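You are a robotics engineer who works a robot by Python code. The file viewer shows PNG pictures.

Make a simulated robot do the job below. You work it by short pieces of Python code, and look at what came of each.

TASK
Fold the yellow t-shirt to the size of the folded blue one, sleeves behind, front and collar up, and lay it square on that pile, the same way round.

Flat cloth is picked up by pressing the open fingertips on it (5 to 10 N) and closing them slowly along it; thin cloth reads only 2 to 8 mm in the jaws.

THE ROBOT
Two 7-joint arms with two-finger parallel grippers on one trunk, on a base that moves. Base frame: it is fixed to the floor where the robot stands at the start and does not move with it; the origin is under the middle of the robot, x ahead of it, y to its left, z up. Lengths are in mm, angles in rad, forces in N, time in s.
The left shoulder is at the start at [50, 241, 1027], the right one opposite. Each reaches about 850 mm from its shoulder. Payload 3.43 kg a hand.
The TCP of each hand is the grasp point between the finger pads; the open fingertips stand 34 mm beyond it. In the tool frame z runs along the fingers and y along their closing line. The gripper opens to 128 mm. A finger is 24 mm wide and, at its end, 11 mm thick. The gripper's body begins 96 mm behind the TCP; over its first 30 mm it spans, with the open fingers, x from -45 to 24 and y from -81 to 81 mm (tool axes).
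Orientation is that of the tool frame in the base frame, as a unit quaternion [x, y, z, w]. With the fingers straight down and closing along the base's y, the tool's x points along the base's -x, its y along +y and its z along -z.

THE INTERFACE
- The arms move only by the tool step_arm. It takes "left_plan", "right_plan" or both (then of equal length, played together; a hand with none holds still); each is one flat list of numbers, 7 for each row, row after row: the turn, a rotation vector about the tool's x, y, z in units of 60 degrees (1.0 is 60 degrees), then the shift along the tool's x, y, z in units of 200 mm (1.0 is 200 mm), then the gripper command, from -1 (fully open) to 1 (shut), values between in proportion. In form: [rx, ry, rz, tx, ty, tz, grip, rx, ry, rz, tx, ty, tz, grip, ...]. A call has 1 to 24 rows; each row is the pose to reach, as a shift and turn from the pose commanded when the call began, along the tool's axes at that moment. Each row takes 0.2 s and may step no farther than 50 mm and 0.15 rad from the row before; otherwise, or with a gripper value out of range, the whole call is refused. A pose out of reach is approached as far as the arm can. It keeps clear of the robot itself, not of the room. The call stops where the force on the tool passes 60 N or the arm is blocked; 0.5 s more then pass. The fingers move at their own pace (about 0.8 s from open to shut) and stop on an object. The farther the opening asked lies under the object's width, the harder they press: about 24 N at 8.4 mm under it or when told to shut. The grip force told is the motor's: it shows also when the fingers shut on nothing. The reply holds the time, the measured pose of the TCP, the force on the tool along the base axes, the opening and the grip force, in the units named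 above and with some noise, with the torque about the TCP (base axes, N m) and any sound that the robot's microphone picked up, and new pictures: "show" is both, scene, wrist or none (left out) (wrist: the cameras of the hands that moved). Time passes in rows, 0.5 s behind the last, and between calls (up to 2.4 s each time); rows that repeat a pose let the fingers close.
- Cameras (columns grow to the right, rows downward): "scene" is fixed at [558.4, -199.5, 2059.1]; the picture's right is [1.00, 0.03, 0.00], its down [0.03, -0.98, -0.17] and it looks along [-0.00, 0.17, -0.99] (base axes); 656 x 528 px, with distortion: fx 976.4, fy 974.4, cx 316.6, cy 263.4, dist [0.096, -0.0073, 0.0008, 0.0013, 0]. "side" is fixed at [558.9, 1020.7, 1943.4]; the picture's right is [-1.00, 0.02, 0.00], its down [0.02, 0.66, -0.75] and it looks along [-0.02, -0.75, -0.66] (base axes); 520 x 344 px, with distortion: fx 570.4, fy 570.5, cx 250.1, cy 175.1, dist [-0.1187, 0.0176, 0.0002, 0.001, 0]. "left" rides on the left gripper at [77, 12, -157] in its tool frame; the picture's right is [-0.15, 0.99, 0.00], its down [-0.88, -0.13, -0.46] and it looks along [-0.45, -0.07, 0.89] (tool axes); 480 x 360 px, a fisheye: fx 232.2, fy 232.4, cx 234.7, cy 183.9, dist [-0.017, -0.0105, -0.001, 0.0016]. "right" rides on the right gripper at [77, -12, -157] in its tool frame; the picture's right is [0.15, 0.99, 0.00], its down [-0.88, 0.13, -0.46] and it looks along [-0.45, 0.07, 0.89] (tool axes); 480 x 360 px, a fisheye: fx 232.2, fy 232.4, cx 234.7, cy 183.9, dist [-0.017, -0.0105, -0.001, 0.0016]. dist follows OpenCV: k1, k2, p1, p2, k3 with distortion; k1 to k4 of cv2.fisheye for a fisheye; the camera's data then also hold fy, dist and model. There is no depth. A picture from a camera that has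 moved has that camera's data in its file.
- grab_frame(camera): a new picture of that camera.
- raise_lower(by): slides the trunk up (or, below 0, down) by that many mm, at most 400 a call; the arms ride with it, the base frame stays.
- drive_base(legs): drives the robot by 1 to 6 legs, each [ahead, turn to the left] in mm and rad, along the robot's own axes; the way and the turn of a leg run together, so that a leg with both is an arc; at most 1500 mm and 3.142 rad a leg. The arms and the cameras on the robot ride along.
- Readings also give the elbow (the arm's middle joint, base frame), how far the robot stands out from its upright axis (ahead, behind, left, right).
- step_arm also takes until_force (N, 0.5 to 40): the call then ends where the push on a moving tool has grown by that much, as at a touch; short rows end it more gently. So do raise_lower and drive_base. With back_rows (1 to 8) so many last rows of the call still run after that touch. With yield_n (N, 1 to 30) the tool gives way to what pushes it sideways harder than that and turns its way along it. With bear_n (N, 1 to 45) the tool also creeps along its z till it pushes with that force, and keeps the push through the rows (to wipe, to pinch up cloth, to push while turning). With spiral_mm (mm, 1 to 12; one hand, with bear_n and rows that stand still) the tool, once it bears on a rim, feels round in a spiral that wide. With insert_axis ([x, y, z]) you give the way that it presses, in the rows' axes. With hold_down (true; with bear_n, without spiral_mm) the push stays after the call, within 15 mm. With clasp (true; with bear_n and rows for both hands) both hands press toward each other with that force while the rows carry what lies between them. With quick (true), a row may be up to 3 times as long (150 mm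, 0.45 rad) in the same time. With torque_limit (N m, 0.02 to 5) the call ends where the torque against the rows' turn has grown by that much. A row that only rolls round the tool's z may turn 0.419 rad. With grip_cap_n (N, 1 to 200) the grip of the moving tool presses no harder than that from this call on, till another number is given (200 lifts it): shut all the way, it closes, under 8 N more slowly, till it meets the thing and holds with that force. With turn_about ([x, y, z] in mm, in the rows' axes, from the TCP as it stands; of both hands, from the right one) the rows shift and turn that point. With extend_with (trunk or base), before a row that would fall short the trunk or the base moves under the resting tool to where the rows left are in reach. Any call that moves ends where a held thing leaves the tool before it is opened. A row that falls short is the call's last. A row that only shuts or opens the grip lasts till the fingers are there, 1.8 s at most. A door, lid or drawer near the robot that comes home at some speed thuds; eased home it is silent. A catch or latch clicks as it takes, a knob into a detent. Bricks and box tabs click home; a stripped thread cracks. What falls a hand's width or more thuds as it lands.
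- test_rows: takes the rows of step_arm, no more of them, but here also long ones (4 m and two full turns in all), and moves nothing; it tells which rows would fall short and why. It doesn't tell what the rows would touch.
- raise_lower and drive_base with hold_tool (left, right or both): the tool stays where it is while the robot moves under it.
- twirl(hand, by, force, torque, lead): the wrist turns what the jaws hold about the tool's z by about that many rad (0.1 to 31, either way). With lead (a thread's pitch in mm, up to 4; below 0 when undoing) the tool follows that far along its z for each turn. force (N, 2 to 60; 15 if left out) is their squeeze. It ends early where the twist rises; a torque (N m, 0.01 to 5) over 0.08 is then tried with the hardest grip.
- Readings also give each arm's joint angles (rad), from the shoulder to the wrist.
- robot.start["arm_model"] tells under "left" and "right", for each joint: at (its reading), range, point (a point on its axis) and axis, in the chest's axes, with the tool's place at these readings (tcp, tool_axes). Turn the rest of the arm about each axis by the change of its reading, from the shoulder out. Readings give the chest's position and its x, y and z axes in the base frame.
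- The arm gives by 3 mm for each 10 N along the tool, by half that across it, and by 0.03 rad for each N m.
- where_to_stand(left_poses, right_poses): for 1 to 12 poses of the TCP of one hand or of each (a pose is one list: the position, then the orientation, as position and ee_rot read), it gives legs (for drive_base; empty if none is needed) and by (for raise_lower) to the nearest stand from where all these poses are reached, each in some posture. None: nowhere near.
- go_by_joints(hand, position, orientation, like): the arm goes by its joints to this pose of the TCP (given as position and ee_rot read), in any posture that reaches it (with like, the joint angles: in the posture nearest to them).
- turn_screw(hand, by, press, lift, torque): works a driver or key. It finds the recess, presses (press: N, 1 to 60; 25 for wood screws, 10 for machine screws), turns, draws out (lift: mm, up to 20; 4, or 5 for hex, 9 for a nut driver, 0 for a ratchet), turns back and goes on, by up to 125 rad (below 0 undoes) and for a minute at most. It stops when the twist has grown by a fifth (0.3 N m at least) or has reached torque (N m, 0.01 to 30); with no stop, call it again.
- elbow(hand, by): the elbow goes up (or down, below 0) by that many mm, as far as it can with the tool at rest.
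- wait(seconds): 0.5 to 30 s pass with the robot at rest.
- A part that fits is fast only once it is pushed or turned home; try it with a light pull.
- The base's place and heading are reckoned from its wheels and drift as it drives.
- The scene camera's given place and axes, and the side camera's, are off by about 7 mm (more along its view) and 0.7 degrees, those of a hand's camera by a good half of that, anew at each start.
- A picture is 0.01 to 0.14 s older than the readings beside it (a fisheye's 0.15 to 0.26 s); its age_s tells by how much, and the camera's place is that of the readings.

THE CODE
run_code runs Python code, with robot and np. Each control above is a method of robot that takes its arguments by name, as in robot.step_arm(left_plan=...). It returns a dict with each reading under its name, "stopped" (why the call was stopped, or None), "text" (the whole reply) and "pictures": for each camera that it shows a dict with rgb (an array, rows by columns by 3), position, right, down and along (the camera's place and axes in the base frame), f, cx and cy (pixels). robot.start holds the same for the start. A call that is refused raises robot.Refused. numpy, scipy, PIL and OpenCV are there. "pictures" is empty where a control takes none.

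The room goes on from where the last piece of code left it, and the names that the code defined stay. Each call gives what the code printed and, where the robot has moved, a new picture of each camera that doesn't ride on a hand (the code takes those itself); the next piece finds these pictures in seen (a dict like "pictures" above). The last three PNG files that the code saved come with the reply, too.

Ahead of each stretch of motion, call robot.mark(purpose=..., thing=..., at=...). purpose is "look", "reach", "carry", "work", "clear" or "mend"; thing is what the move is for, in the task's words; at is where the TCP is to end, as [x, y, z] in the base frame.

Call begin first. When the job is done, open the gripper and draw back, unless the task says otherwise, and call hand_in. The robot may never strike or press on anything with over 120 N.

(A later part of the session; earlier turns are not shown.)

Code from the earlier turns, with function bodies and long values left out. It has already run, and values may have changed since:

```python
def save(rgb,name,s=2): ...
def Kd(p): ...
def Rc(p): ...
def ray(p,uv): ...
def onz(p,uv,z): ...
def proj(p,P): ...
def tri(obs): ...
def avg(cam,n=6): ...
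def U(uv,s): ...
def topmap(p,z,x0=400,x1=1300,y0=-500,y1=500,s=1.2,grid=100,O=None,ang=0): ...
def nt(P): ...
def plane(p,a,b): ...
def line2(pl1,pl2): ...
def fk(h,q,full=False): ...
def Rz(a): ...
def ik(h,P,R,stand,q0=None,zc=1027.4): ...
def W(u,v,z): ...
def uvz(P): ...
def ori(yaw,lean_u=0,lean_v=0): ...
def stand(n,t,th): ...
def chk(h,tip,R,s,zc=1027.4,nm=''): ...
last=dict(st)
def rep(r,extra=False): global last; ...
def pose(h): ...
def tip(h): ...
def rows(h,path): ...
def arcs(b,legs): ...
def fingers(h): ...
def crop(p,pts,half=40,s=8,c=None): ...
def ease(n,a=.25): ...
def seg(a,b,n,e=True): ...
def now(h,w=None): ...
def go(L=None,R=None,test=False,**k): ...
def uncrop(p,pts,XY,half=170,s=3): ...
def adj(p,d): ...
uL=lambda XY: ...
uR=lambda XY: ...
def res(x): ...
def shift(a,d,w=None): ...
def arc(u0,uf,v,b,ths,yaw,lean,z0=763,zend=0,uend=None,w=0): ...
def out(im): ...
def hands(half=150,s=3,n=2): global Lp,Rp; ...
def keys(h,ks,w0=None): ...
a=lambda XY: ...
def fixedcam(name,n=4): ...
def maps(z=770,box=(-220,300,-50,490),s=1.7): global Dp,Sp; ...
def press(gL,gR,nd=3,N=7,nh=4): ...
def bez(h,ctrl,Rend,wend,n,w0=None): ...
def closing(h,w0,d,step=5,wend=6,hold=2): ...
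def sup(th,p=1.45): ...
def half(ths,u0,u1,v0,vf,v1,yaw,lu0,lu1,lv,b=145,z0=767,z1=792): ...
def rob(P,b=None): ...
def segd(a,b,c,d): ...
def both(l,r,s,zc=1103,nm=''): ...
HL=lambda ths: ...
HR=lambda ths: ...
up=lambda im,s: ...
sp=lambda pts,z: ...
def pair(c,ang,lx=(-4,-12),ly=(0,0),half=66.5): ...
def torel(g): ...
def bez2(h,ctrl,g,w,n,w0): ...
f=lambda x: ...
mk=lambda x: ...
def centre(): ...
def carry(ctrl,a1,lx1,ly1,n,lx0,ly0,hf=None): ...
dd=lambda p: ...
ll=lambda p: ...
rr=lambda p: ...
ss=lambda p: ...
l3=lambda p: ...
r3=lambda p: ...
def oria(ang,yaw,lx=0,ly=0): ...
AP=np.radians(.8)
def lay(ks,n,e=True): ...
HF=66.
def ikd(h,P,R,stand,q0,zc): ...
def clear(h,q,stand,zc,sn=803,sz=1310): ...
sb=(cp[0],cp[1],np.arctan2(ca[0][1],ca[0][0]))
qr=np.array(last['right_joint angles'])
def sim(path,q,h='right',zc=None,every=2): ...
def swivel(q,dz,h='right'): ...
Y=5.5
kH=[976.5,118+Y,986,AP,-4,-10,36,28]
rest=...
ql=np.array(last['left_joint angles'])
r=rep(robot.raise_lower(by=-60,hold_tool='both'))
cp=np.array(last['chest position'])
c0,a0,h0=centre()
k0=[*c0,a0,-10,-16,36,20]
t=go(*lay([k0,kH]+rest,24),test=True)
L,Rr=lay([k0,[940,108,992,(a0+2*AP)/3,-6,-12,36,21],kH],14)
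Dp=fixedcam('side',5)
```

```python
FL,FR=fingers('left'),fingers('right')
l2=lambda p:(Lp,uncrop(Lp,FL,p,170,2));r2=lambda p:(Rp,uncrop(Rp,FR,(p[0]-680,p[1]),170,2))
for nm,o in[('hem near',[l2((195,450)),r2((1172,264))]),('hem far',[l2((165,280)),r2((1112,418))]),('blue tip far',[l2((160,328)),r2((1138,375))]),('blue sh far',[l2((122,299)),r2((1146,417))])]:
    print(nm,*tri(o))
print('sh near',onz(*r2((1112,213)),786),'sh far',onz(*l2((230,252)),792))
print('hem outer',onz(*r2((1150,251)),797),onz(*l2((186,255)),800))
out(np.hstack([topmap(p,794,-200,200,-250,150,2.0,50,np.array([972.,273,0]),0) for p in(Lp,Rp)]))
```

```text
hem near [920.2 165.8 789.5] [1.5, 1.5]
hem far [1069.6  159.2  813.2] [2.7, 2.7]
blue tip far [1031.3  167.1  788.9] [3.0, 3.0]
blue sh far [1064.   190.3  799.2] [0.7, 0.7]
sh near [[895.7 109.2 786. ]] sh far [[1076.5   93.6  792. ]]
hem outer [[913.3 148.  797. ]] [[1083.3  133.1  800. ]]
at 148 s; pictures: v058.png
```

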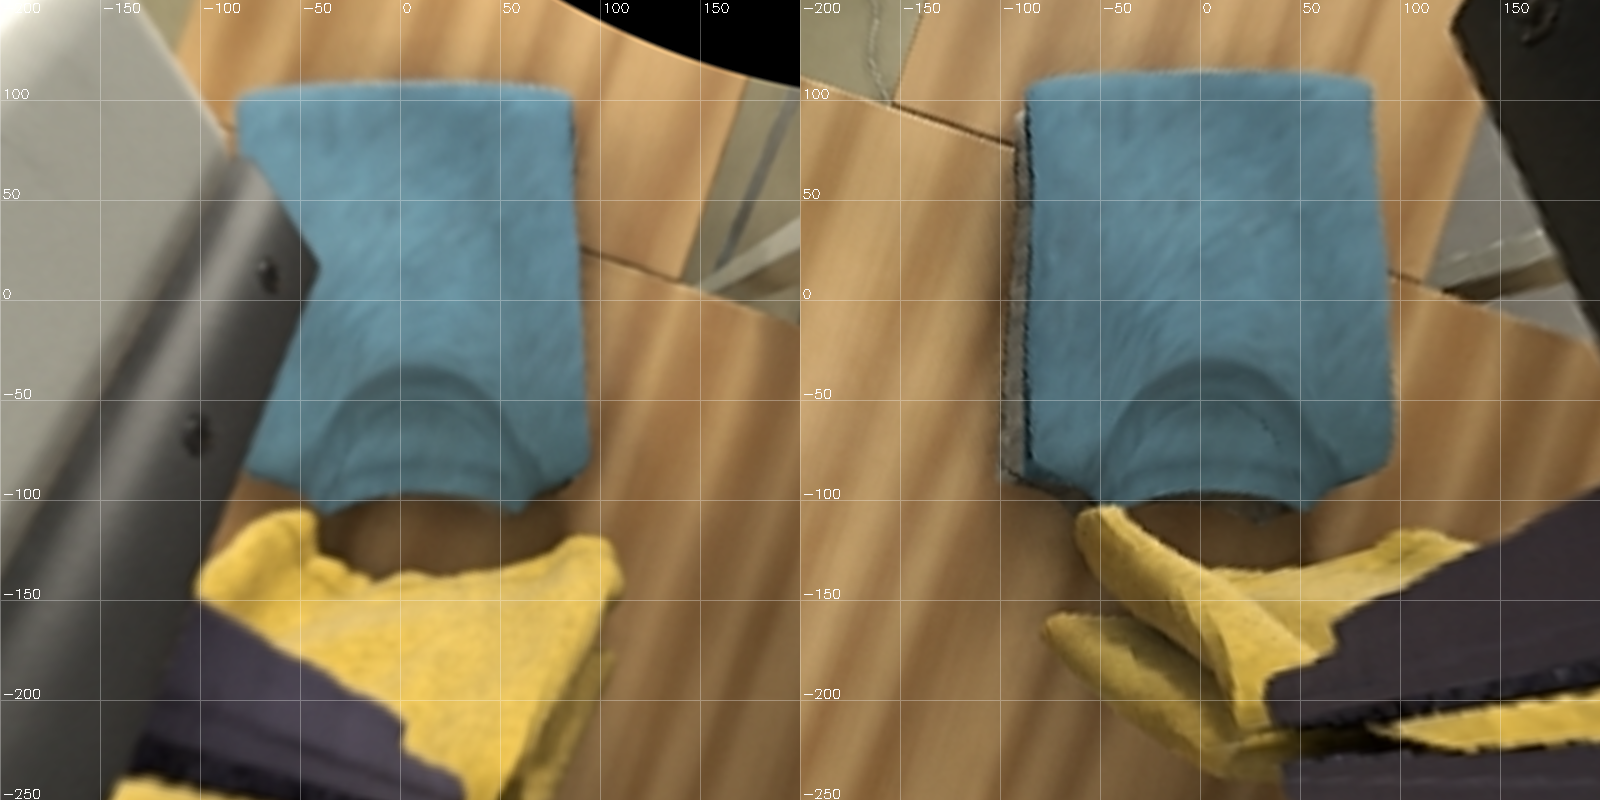

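```python
AP=np.radians(-1.2)
c0,a0,h0=centre();k0=[*c0,a0,-4,-10,36,22]
rest=[[968,150,983,0,-4,-10,36,22],[966,190,975,AP,-4,-10,36,22],[967,246,957,AP,-4,-10,34,20],[969,296,917,AP,-4,-10,31,16],[971.5,336,866,AP,-4,-10,28,12],[973,360,828,AP,-4,-10,26,9],[973.5,370,810,AP,-4,-10,25,8]]
t=go(*lay([k0]+rest,24),test=True)
if 'every row' in t['text']:
    go(*lay([k0]+rest[:4],16))
Sp=fixedcam('scene',3);Dp=fixedcam('side',5);hands(150,3)
out(np.hstack([up(Sp['rgb'][0:220,500:],4),up(Dp['rgb'][234:,0:140],8)]))
```

```text
every row is in reach
t 151.2 stopped None base [443.8, 224.3, 0.082] chest z 1042.6
  left tip uvz [ 84.4 685.4 917.5] F [-2.1, -4.3, 1.9] w 7.0 gf 9.5 q [1.602, 0.3, -1.22, 0.976, -1.335, 1.531, 0.623] elb [768.0, 572.0, 1059.0]
  right tip uvz [-38.4 636.2 915.9] F [-0.4, -0.5, 0.3] w 6.7 gf 7.6 q [2.149, -0.182, -1.904, 1.196, -1.115, 1.658, -1.826] elb [765.0, 88.0, 1202.0]
at 153 s; pictures: scene, side, v059.png, v060.png
```

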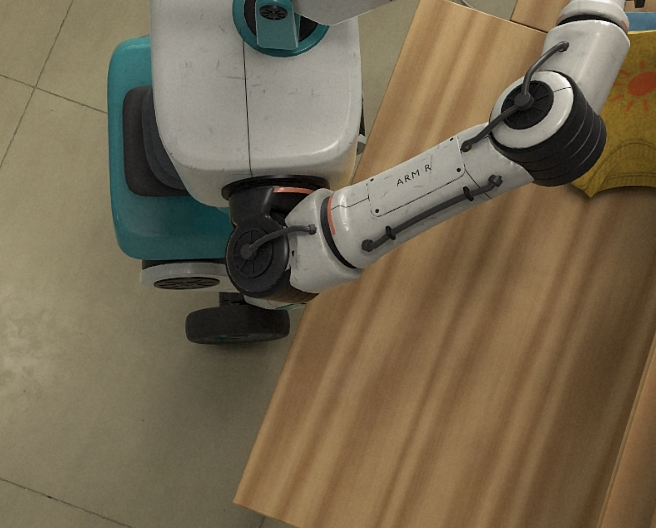

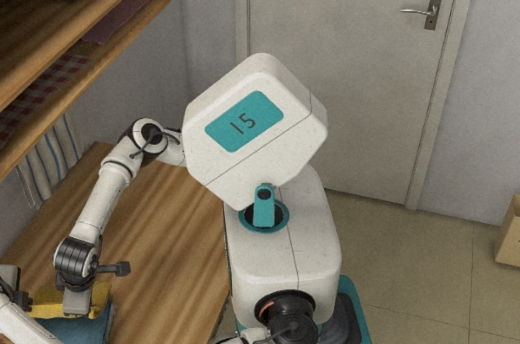

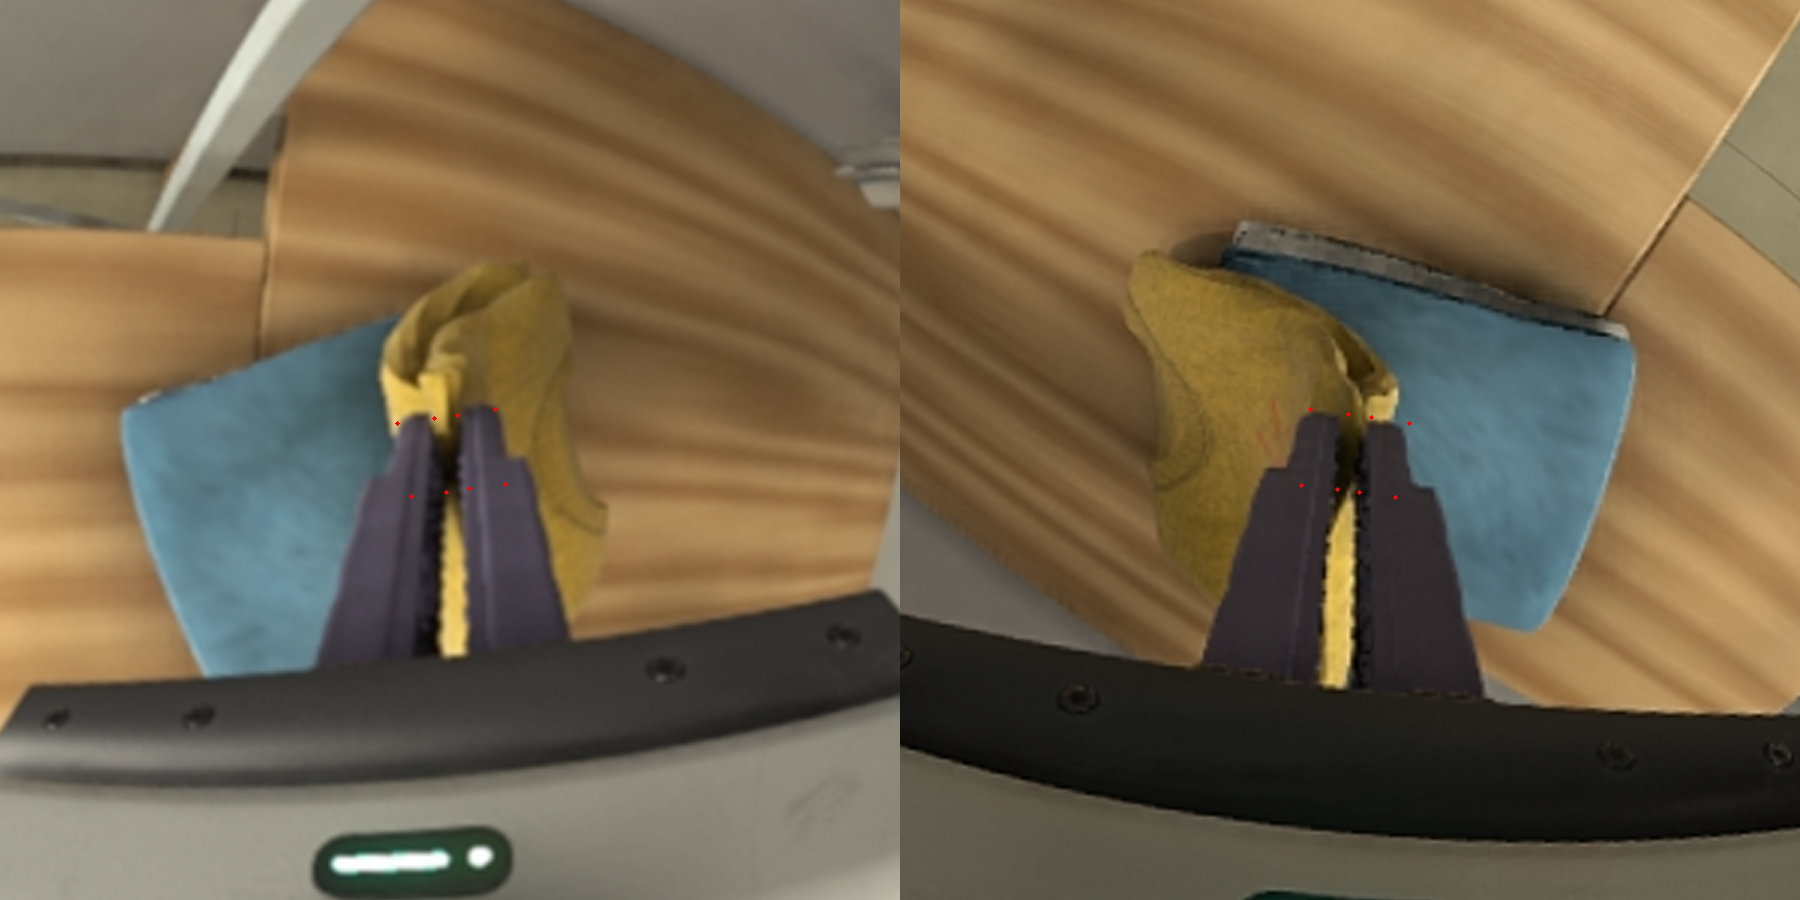

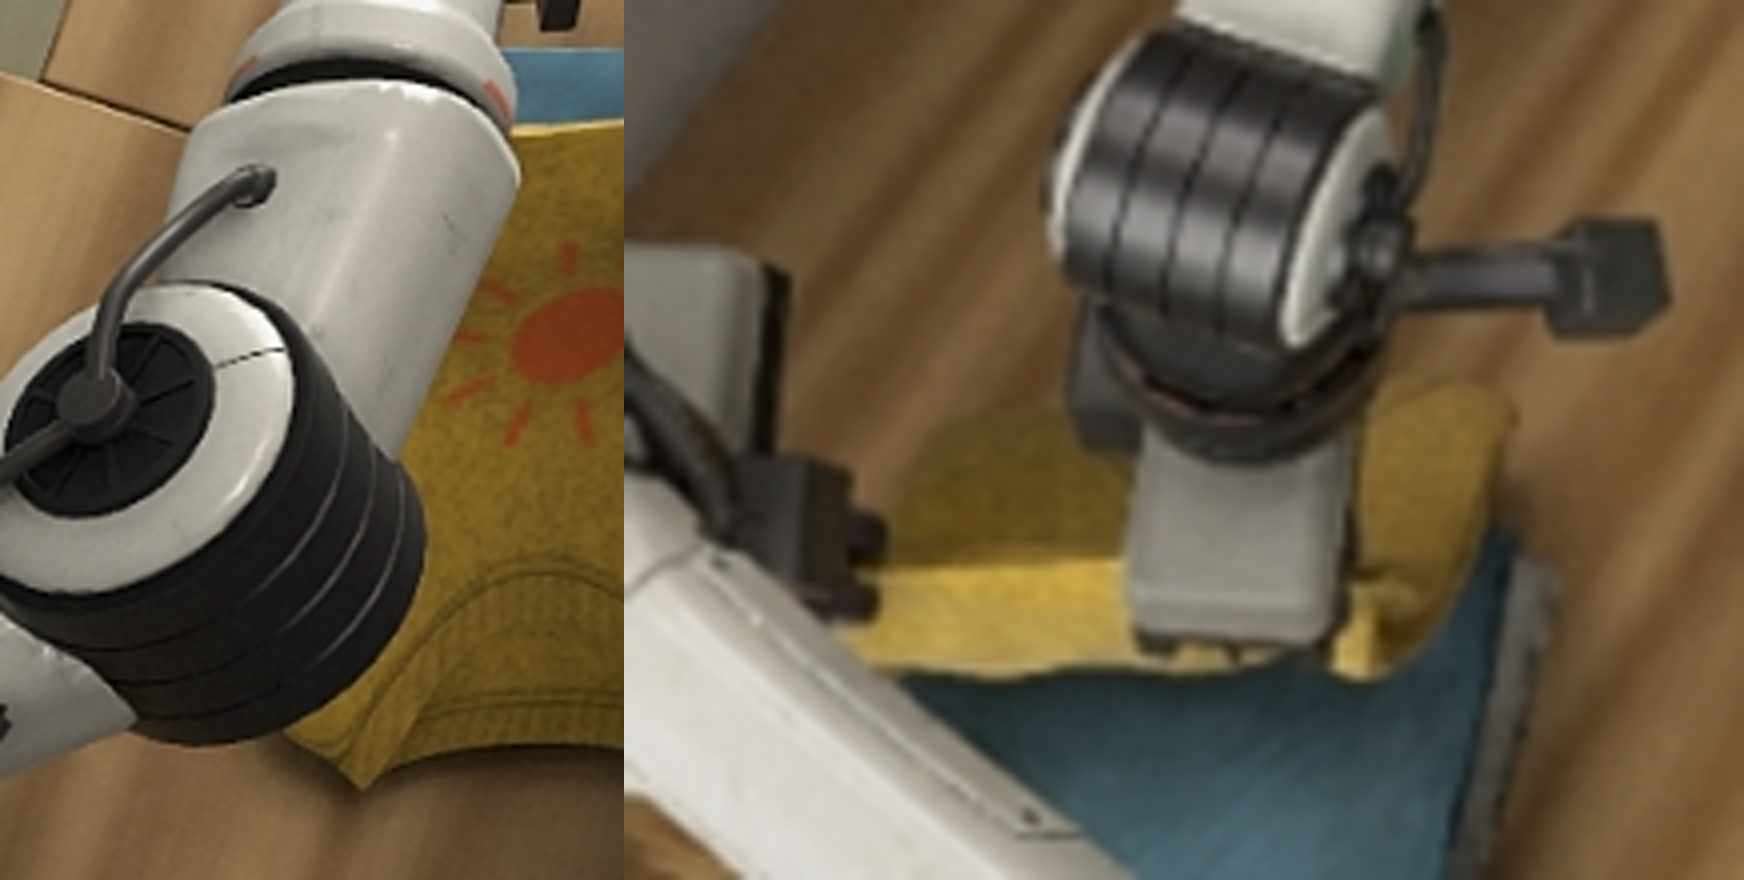

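```python
hands(150,3,4)
out(np.hstack([up(Lp['rgb'],2),up(Rp['rgb'],2)]))
FL,FR=fingers('left'),fingers('right')
l3=lambda p:(Lp,uncrop(Lp,FL,p,150,3));r3=lambda p:(Rp,uncrop(Rp,FR,(p[0]-900,p[1]),150,3))
Spc=dict(Sp);Spc['position']=Sp['position']+[4,4,0]
print('collar tip near',*tri([l3((607,503)),(Spc,U((362,790),4)+[500,0])]),*tri([l3((607,503)),r3((1127,318))]))
print(Lp['position'],nt(Lp['position']))
for p in[(152,228),(230,100),(300,10),(370,5)]:
    v=ray(*l3(p))[0];print(p,[nt(Lp['position']+v*d)[0].round().tolist() for d in(150,300,500)],nt(onz(*l3(p),0)).round())
```

```text
collar tip near [917.7 127.9 785.4] [1.9, 1.9] [927.3 136.8 799.9] [1.6, 1.6]
[1101.6  384.3 1092.4] [[ 922.1  714.6 1092.4]]
(152, 228) [[940.0, 702.0, 944.0], [958.0, 690.0, 795.0], [982.0, 674.0, 598.0]] [[1053.  625.    0.]]
(230, 100) [[968.0, 691.0, 951.0], [1013.0, 668.0, 810.0], [1074.0, 636.0, 622.0]] [[1274.  532.    0.]]
(300, 10) [[987.0, 682.0, 961.0], [1052.0, 650.0, 830.0], [1138.0, 607.0, 655.0]] [[1462.  445.    0.]]
(370, 5) [[989.0, 670.0, 966.0], [1057.0, 624.0, 840.0], [1146.0, 564.0, 672.0]] [[1504.  324.    0.]]
at 153 s; pictures: v061.png, v062.png
```

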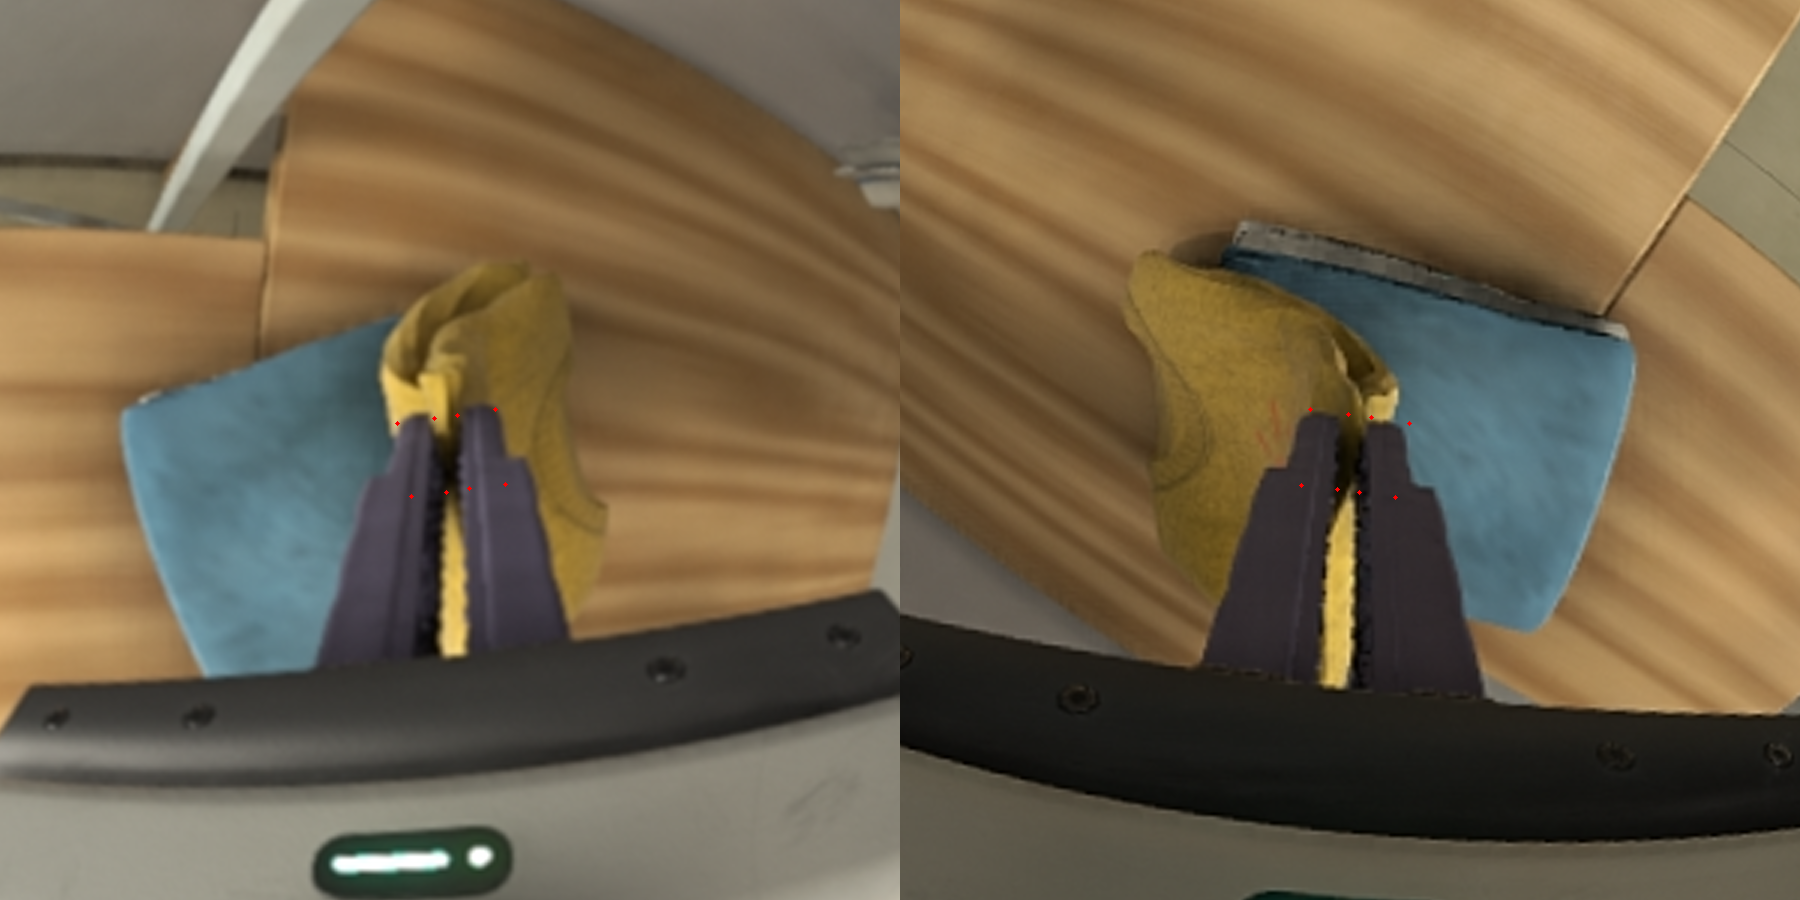

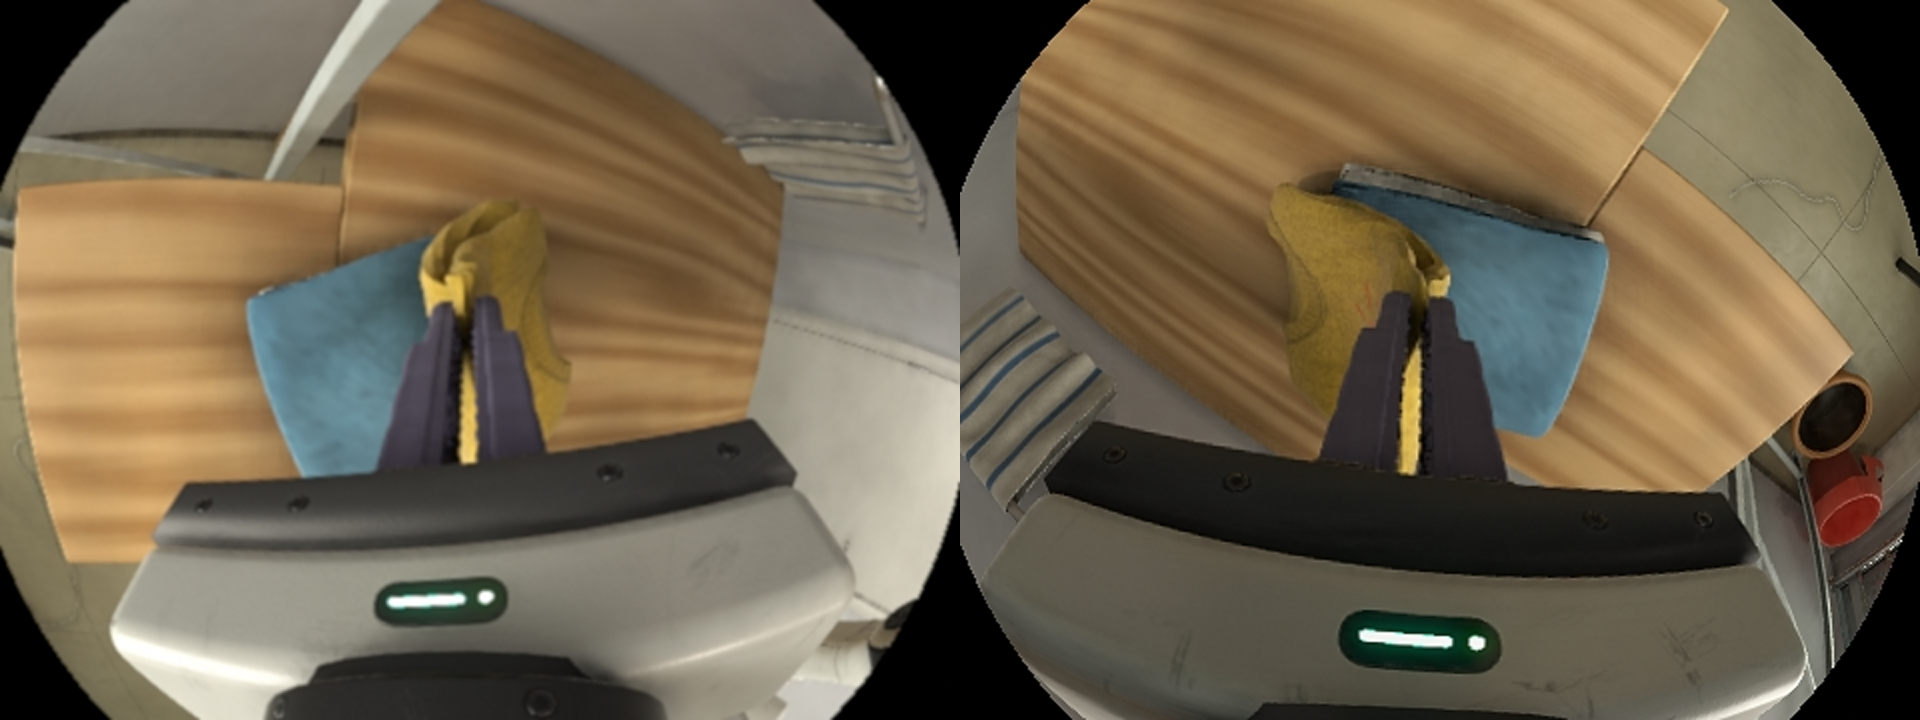

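```python
c0,a0,h0=centre();k0=[*c0,a0,-4,-10,31,16]
rest=[[971,324,912,AP,-4,-10,30,13],[972.5,350,868,AP,-4,-10,28,10],[973.5,364,832,AP,-4,-10,27,9],[974,368,814,AP,-4,-10,27,9]]
L,Rr=lay([k0]+rest,14);t=go(L,Rr,test=True)
if 'every row' in t['text']: go(L,Rr)
Sp=fixedcam('scene',4);Dp=fixedcam('side',5);hands(150,3)
out(np.hstack([up(Sp['rgb'][0:220,500:],4),up(Dp['rgb'][234:,0:140],8)]))
out(np.hstack([topmap(p,806,-170,170,-170,170,2.5,50,np.array([972.,273,0]),0) for p in(Lp,Rp)]))
```

```text
every row is in reach
t 156.4 stopped None base [443.8, 224.3, 0.082] chest z 1043.8
  left tip uvz [ 61.7 753.2 816.3] F [-2.0, -2.6, 6.0] w 7.2 gf 9.5 q [1.45, 0.436, -1.278, 1.044, -1.408, 1.442, 0.49] elb [751.0, 610.0, 1015.0]
  right tip uvz [-61.9 704.8 815.3] F [-0.4, -0.1, 2.6] w 6.7 gf 7.3 q [1.845, -0.288, -1.831, 1.073, -1.367, 1.531, -1.737] elb [788.0, 122.0, 1118.0]
at 157 s; pictures: scene, side, v063.png, v064.png, v065.png
```

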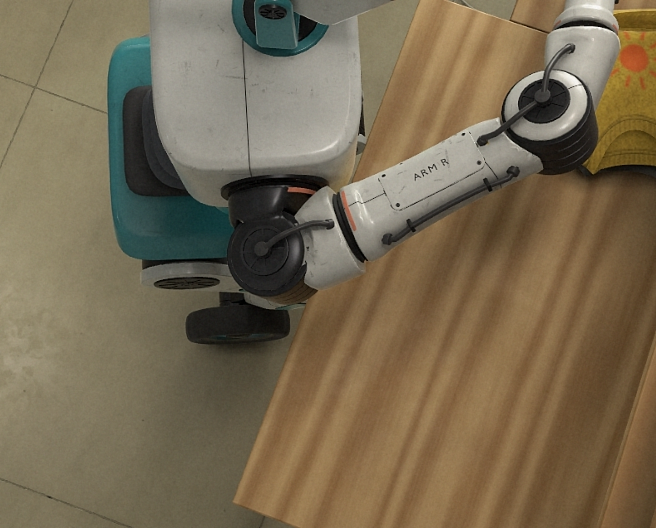

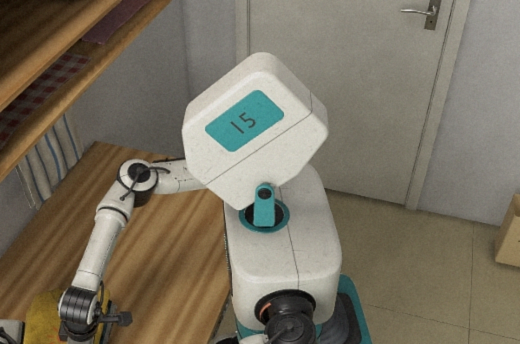

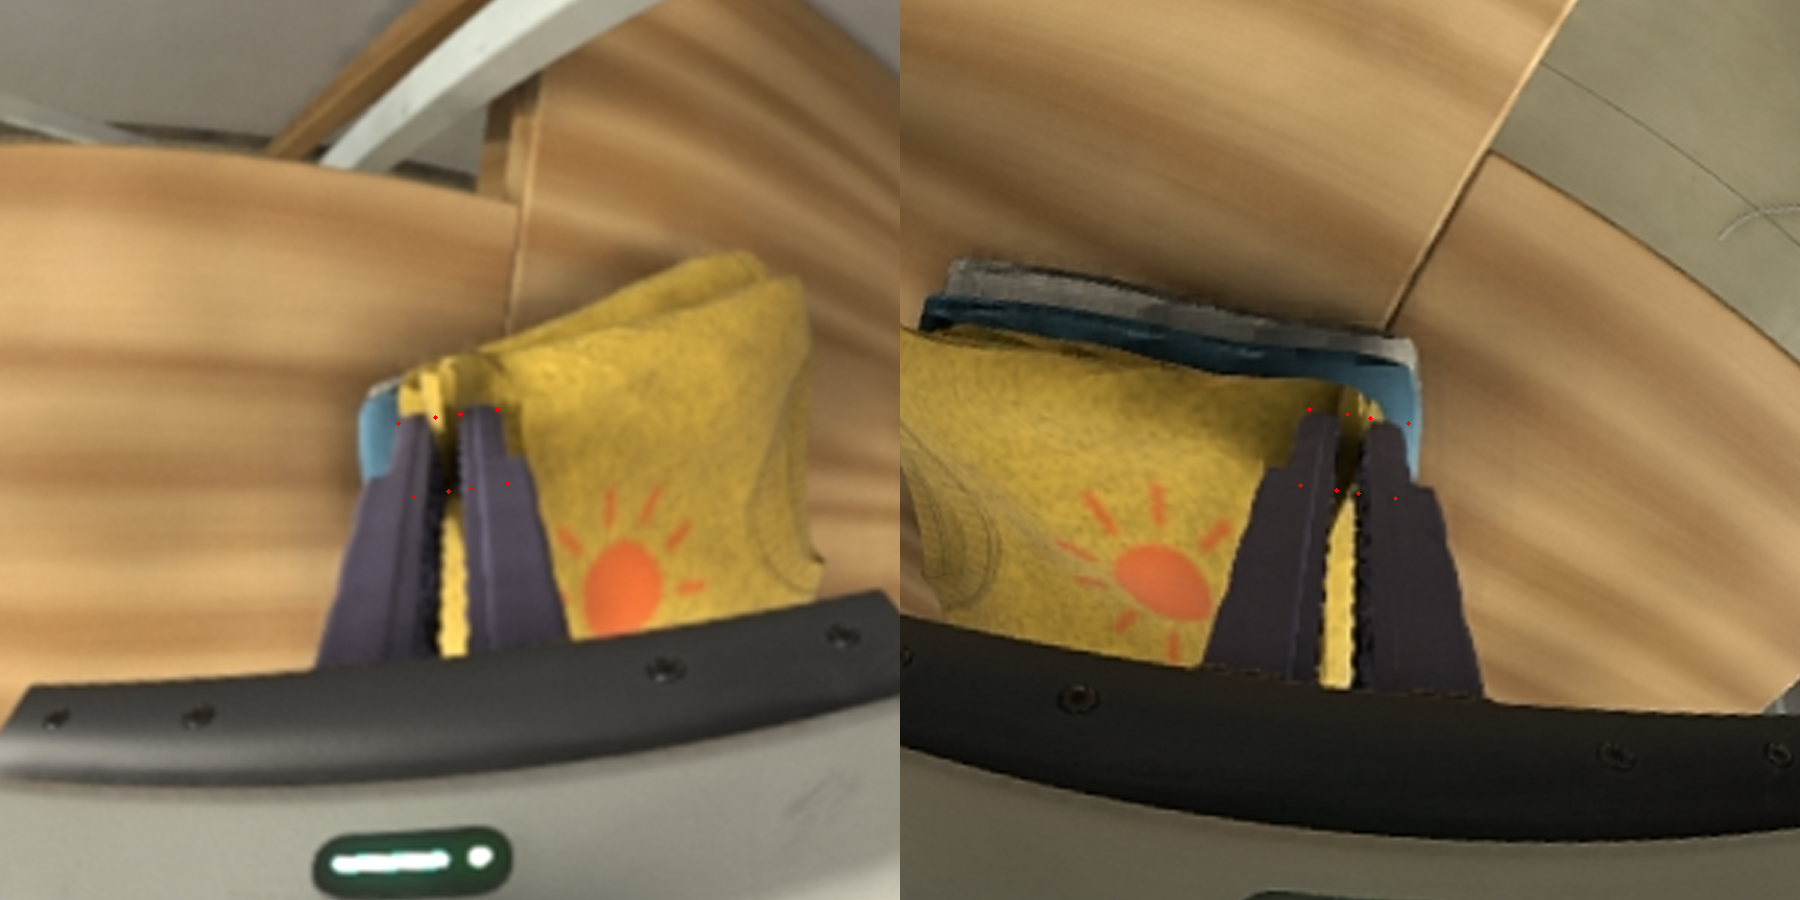

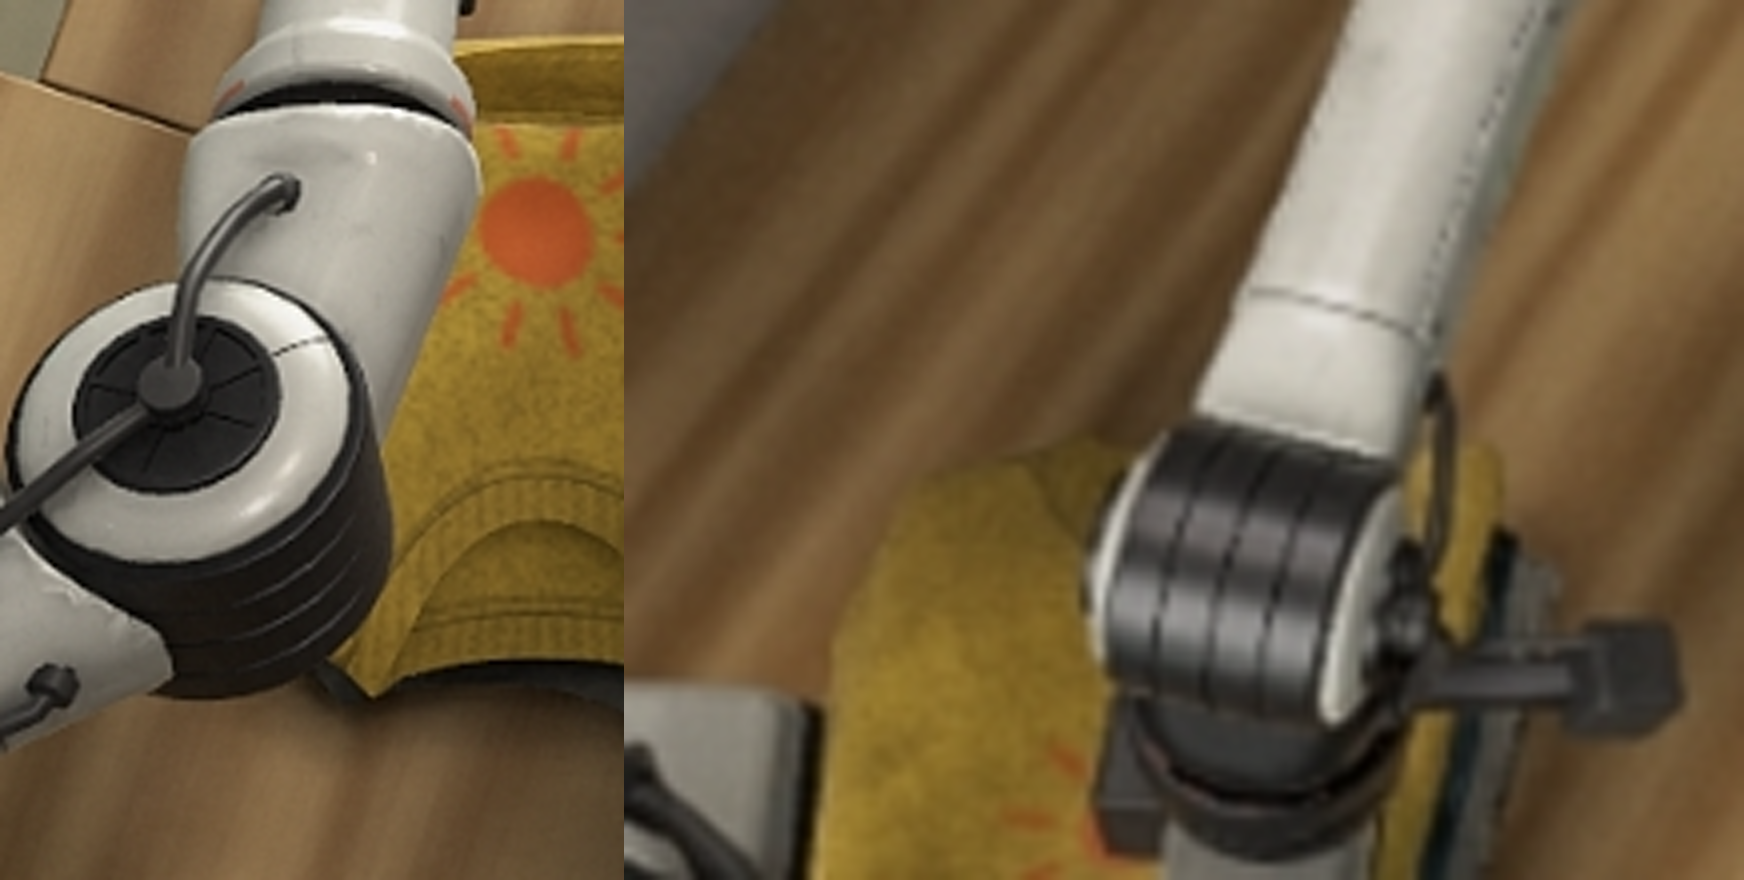

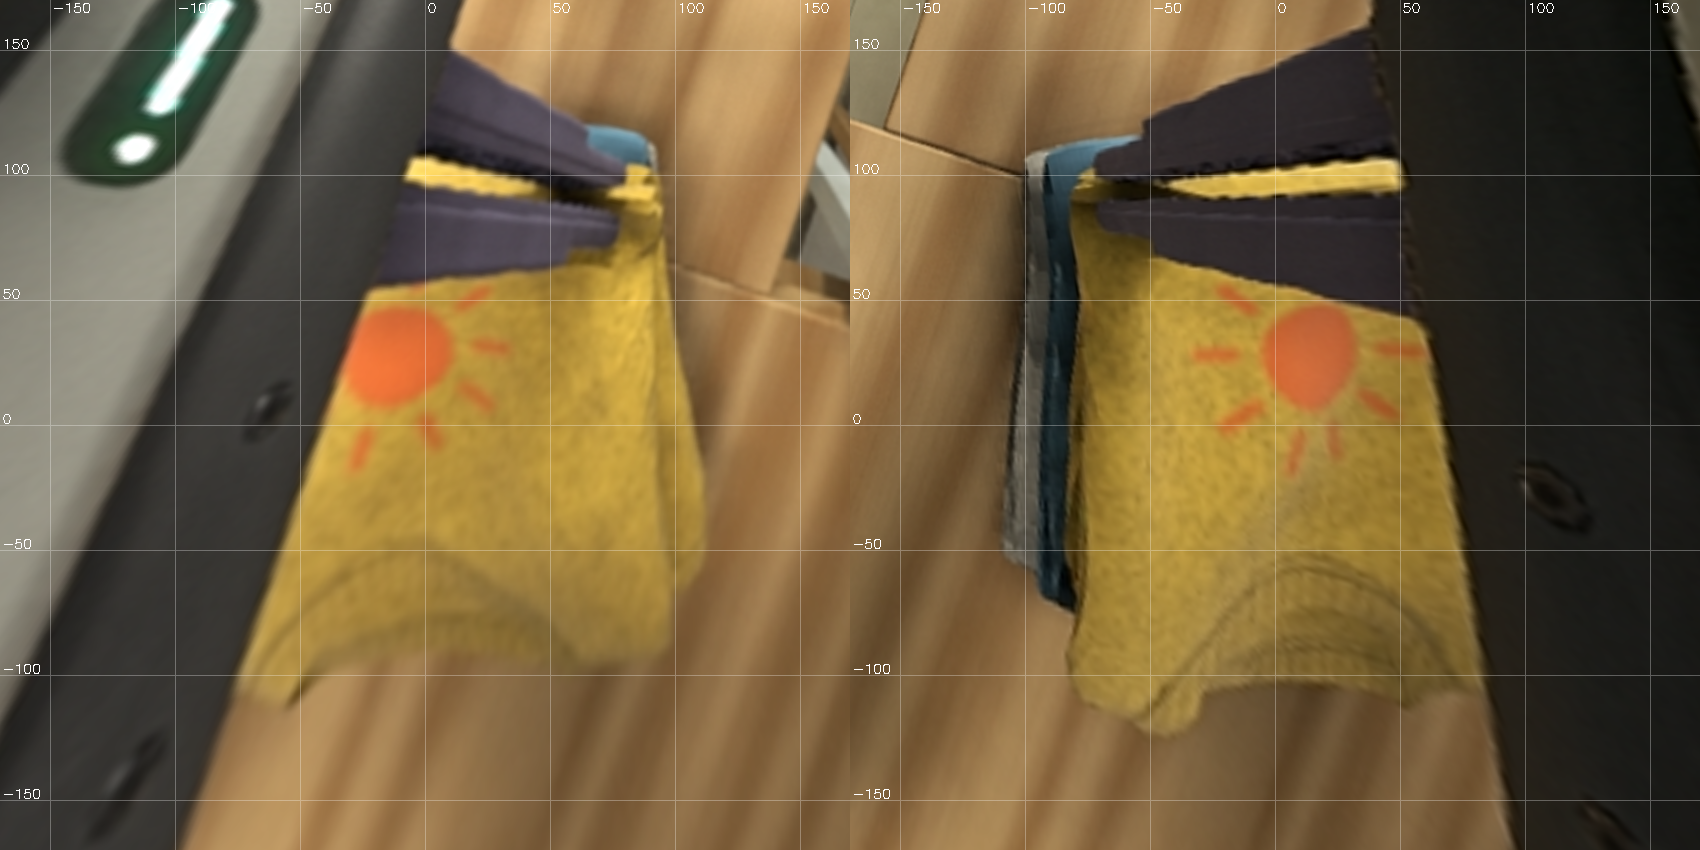

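```python
def two(ks,w0=0):
    a,b=now('left',w0),now('right',w0);L=[];R=[]
    for c,ly,w,n in ks:
        l,r=pair(c,AP,(-4,-10),ly,HF);l=(*l,w);r=(*r,w);L+=seg(a,l,n,False);R+=seg(b,r,n,False);a,b=l,r
    return L,R
L,Rr=two([((974,371,822),(27,8),0,1),((974,374,822),(28,8),0,2),((974,374,825),(28,8),24,2),((974,388,828),(22,4),24,3),((974,402,830),(16,0),24,3),((972,402,850),(10,-3),28,2),((968,395,895),(6,-5),32,3)])
t=go(L,Rr,test=True)
if 'every row' in t['text']:
    robot.mark(purpose='clear',thing='yellow t-shirt (let go on the pile)',at=[1032,398,929])
    go(L,Rr)
Sp=fixedcam('scene',4);Dp=fixedcam('side',5);hands(150,3)
out(np.hstack([up(Sp['rgb'][0:220,500:],4),up(Dp['rgb'][234:,0:140],8)]))
out(np.hstack([topmap(p,815,-170,170,-170,170,2.5,50,np.array([972.,273,0]),0) for p in(Lp,Rp)]))
```

```text
every row is in reach
t 160.3 stopped None base [443.8, 224.3, 0.082] chest z 1044.0
  left tip uvz [ 46.4 776.1 893.6] F [-2.0, -0.9, 0.7] w 32.7 gf 0.0 q [1.703, 0.3, -1.391, 0.974, -1.532, 1.707, 0.586] elb [766.0, 570.0, 1087.0]
  right tip uvz [-76.9 728.4 894.6] F [-1.1, -1.4, 0.7] w 30.6 gf 0.1 q [1.925, -0.152, -1.642, 1.196, -1.358, 1.485, -1.686] elb [794.0, 83.0, 1148.0]
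at 160 s; pictures: scene, side, v066.png, v067.png, v068.png
```

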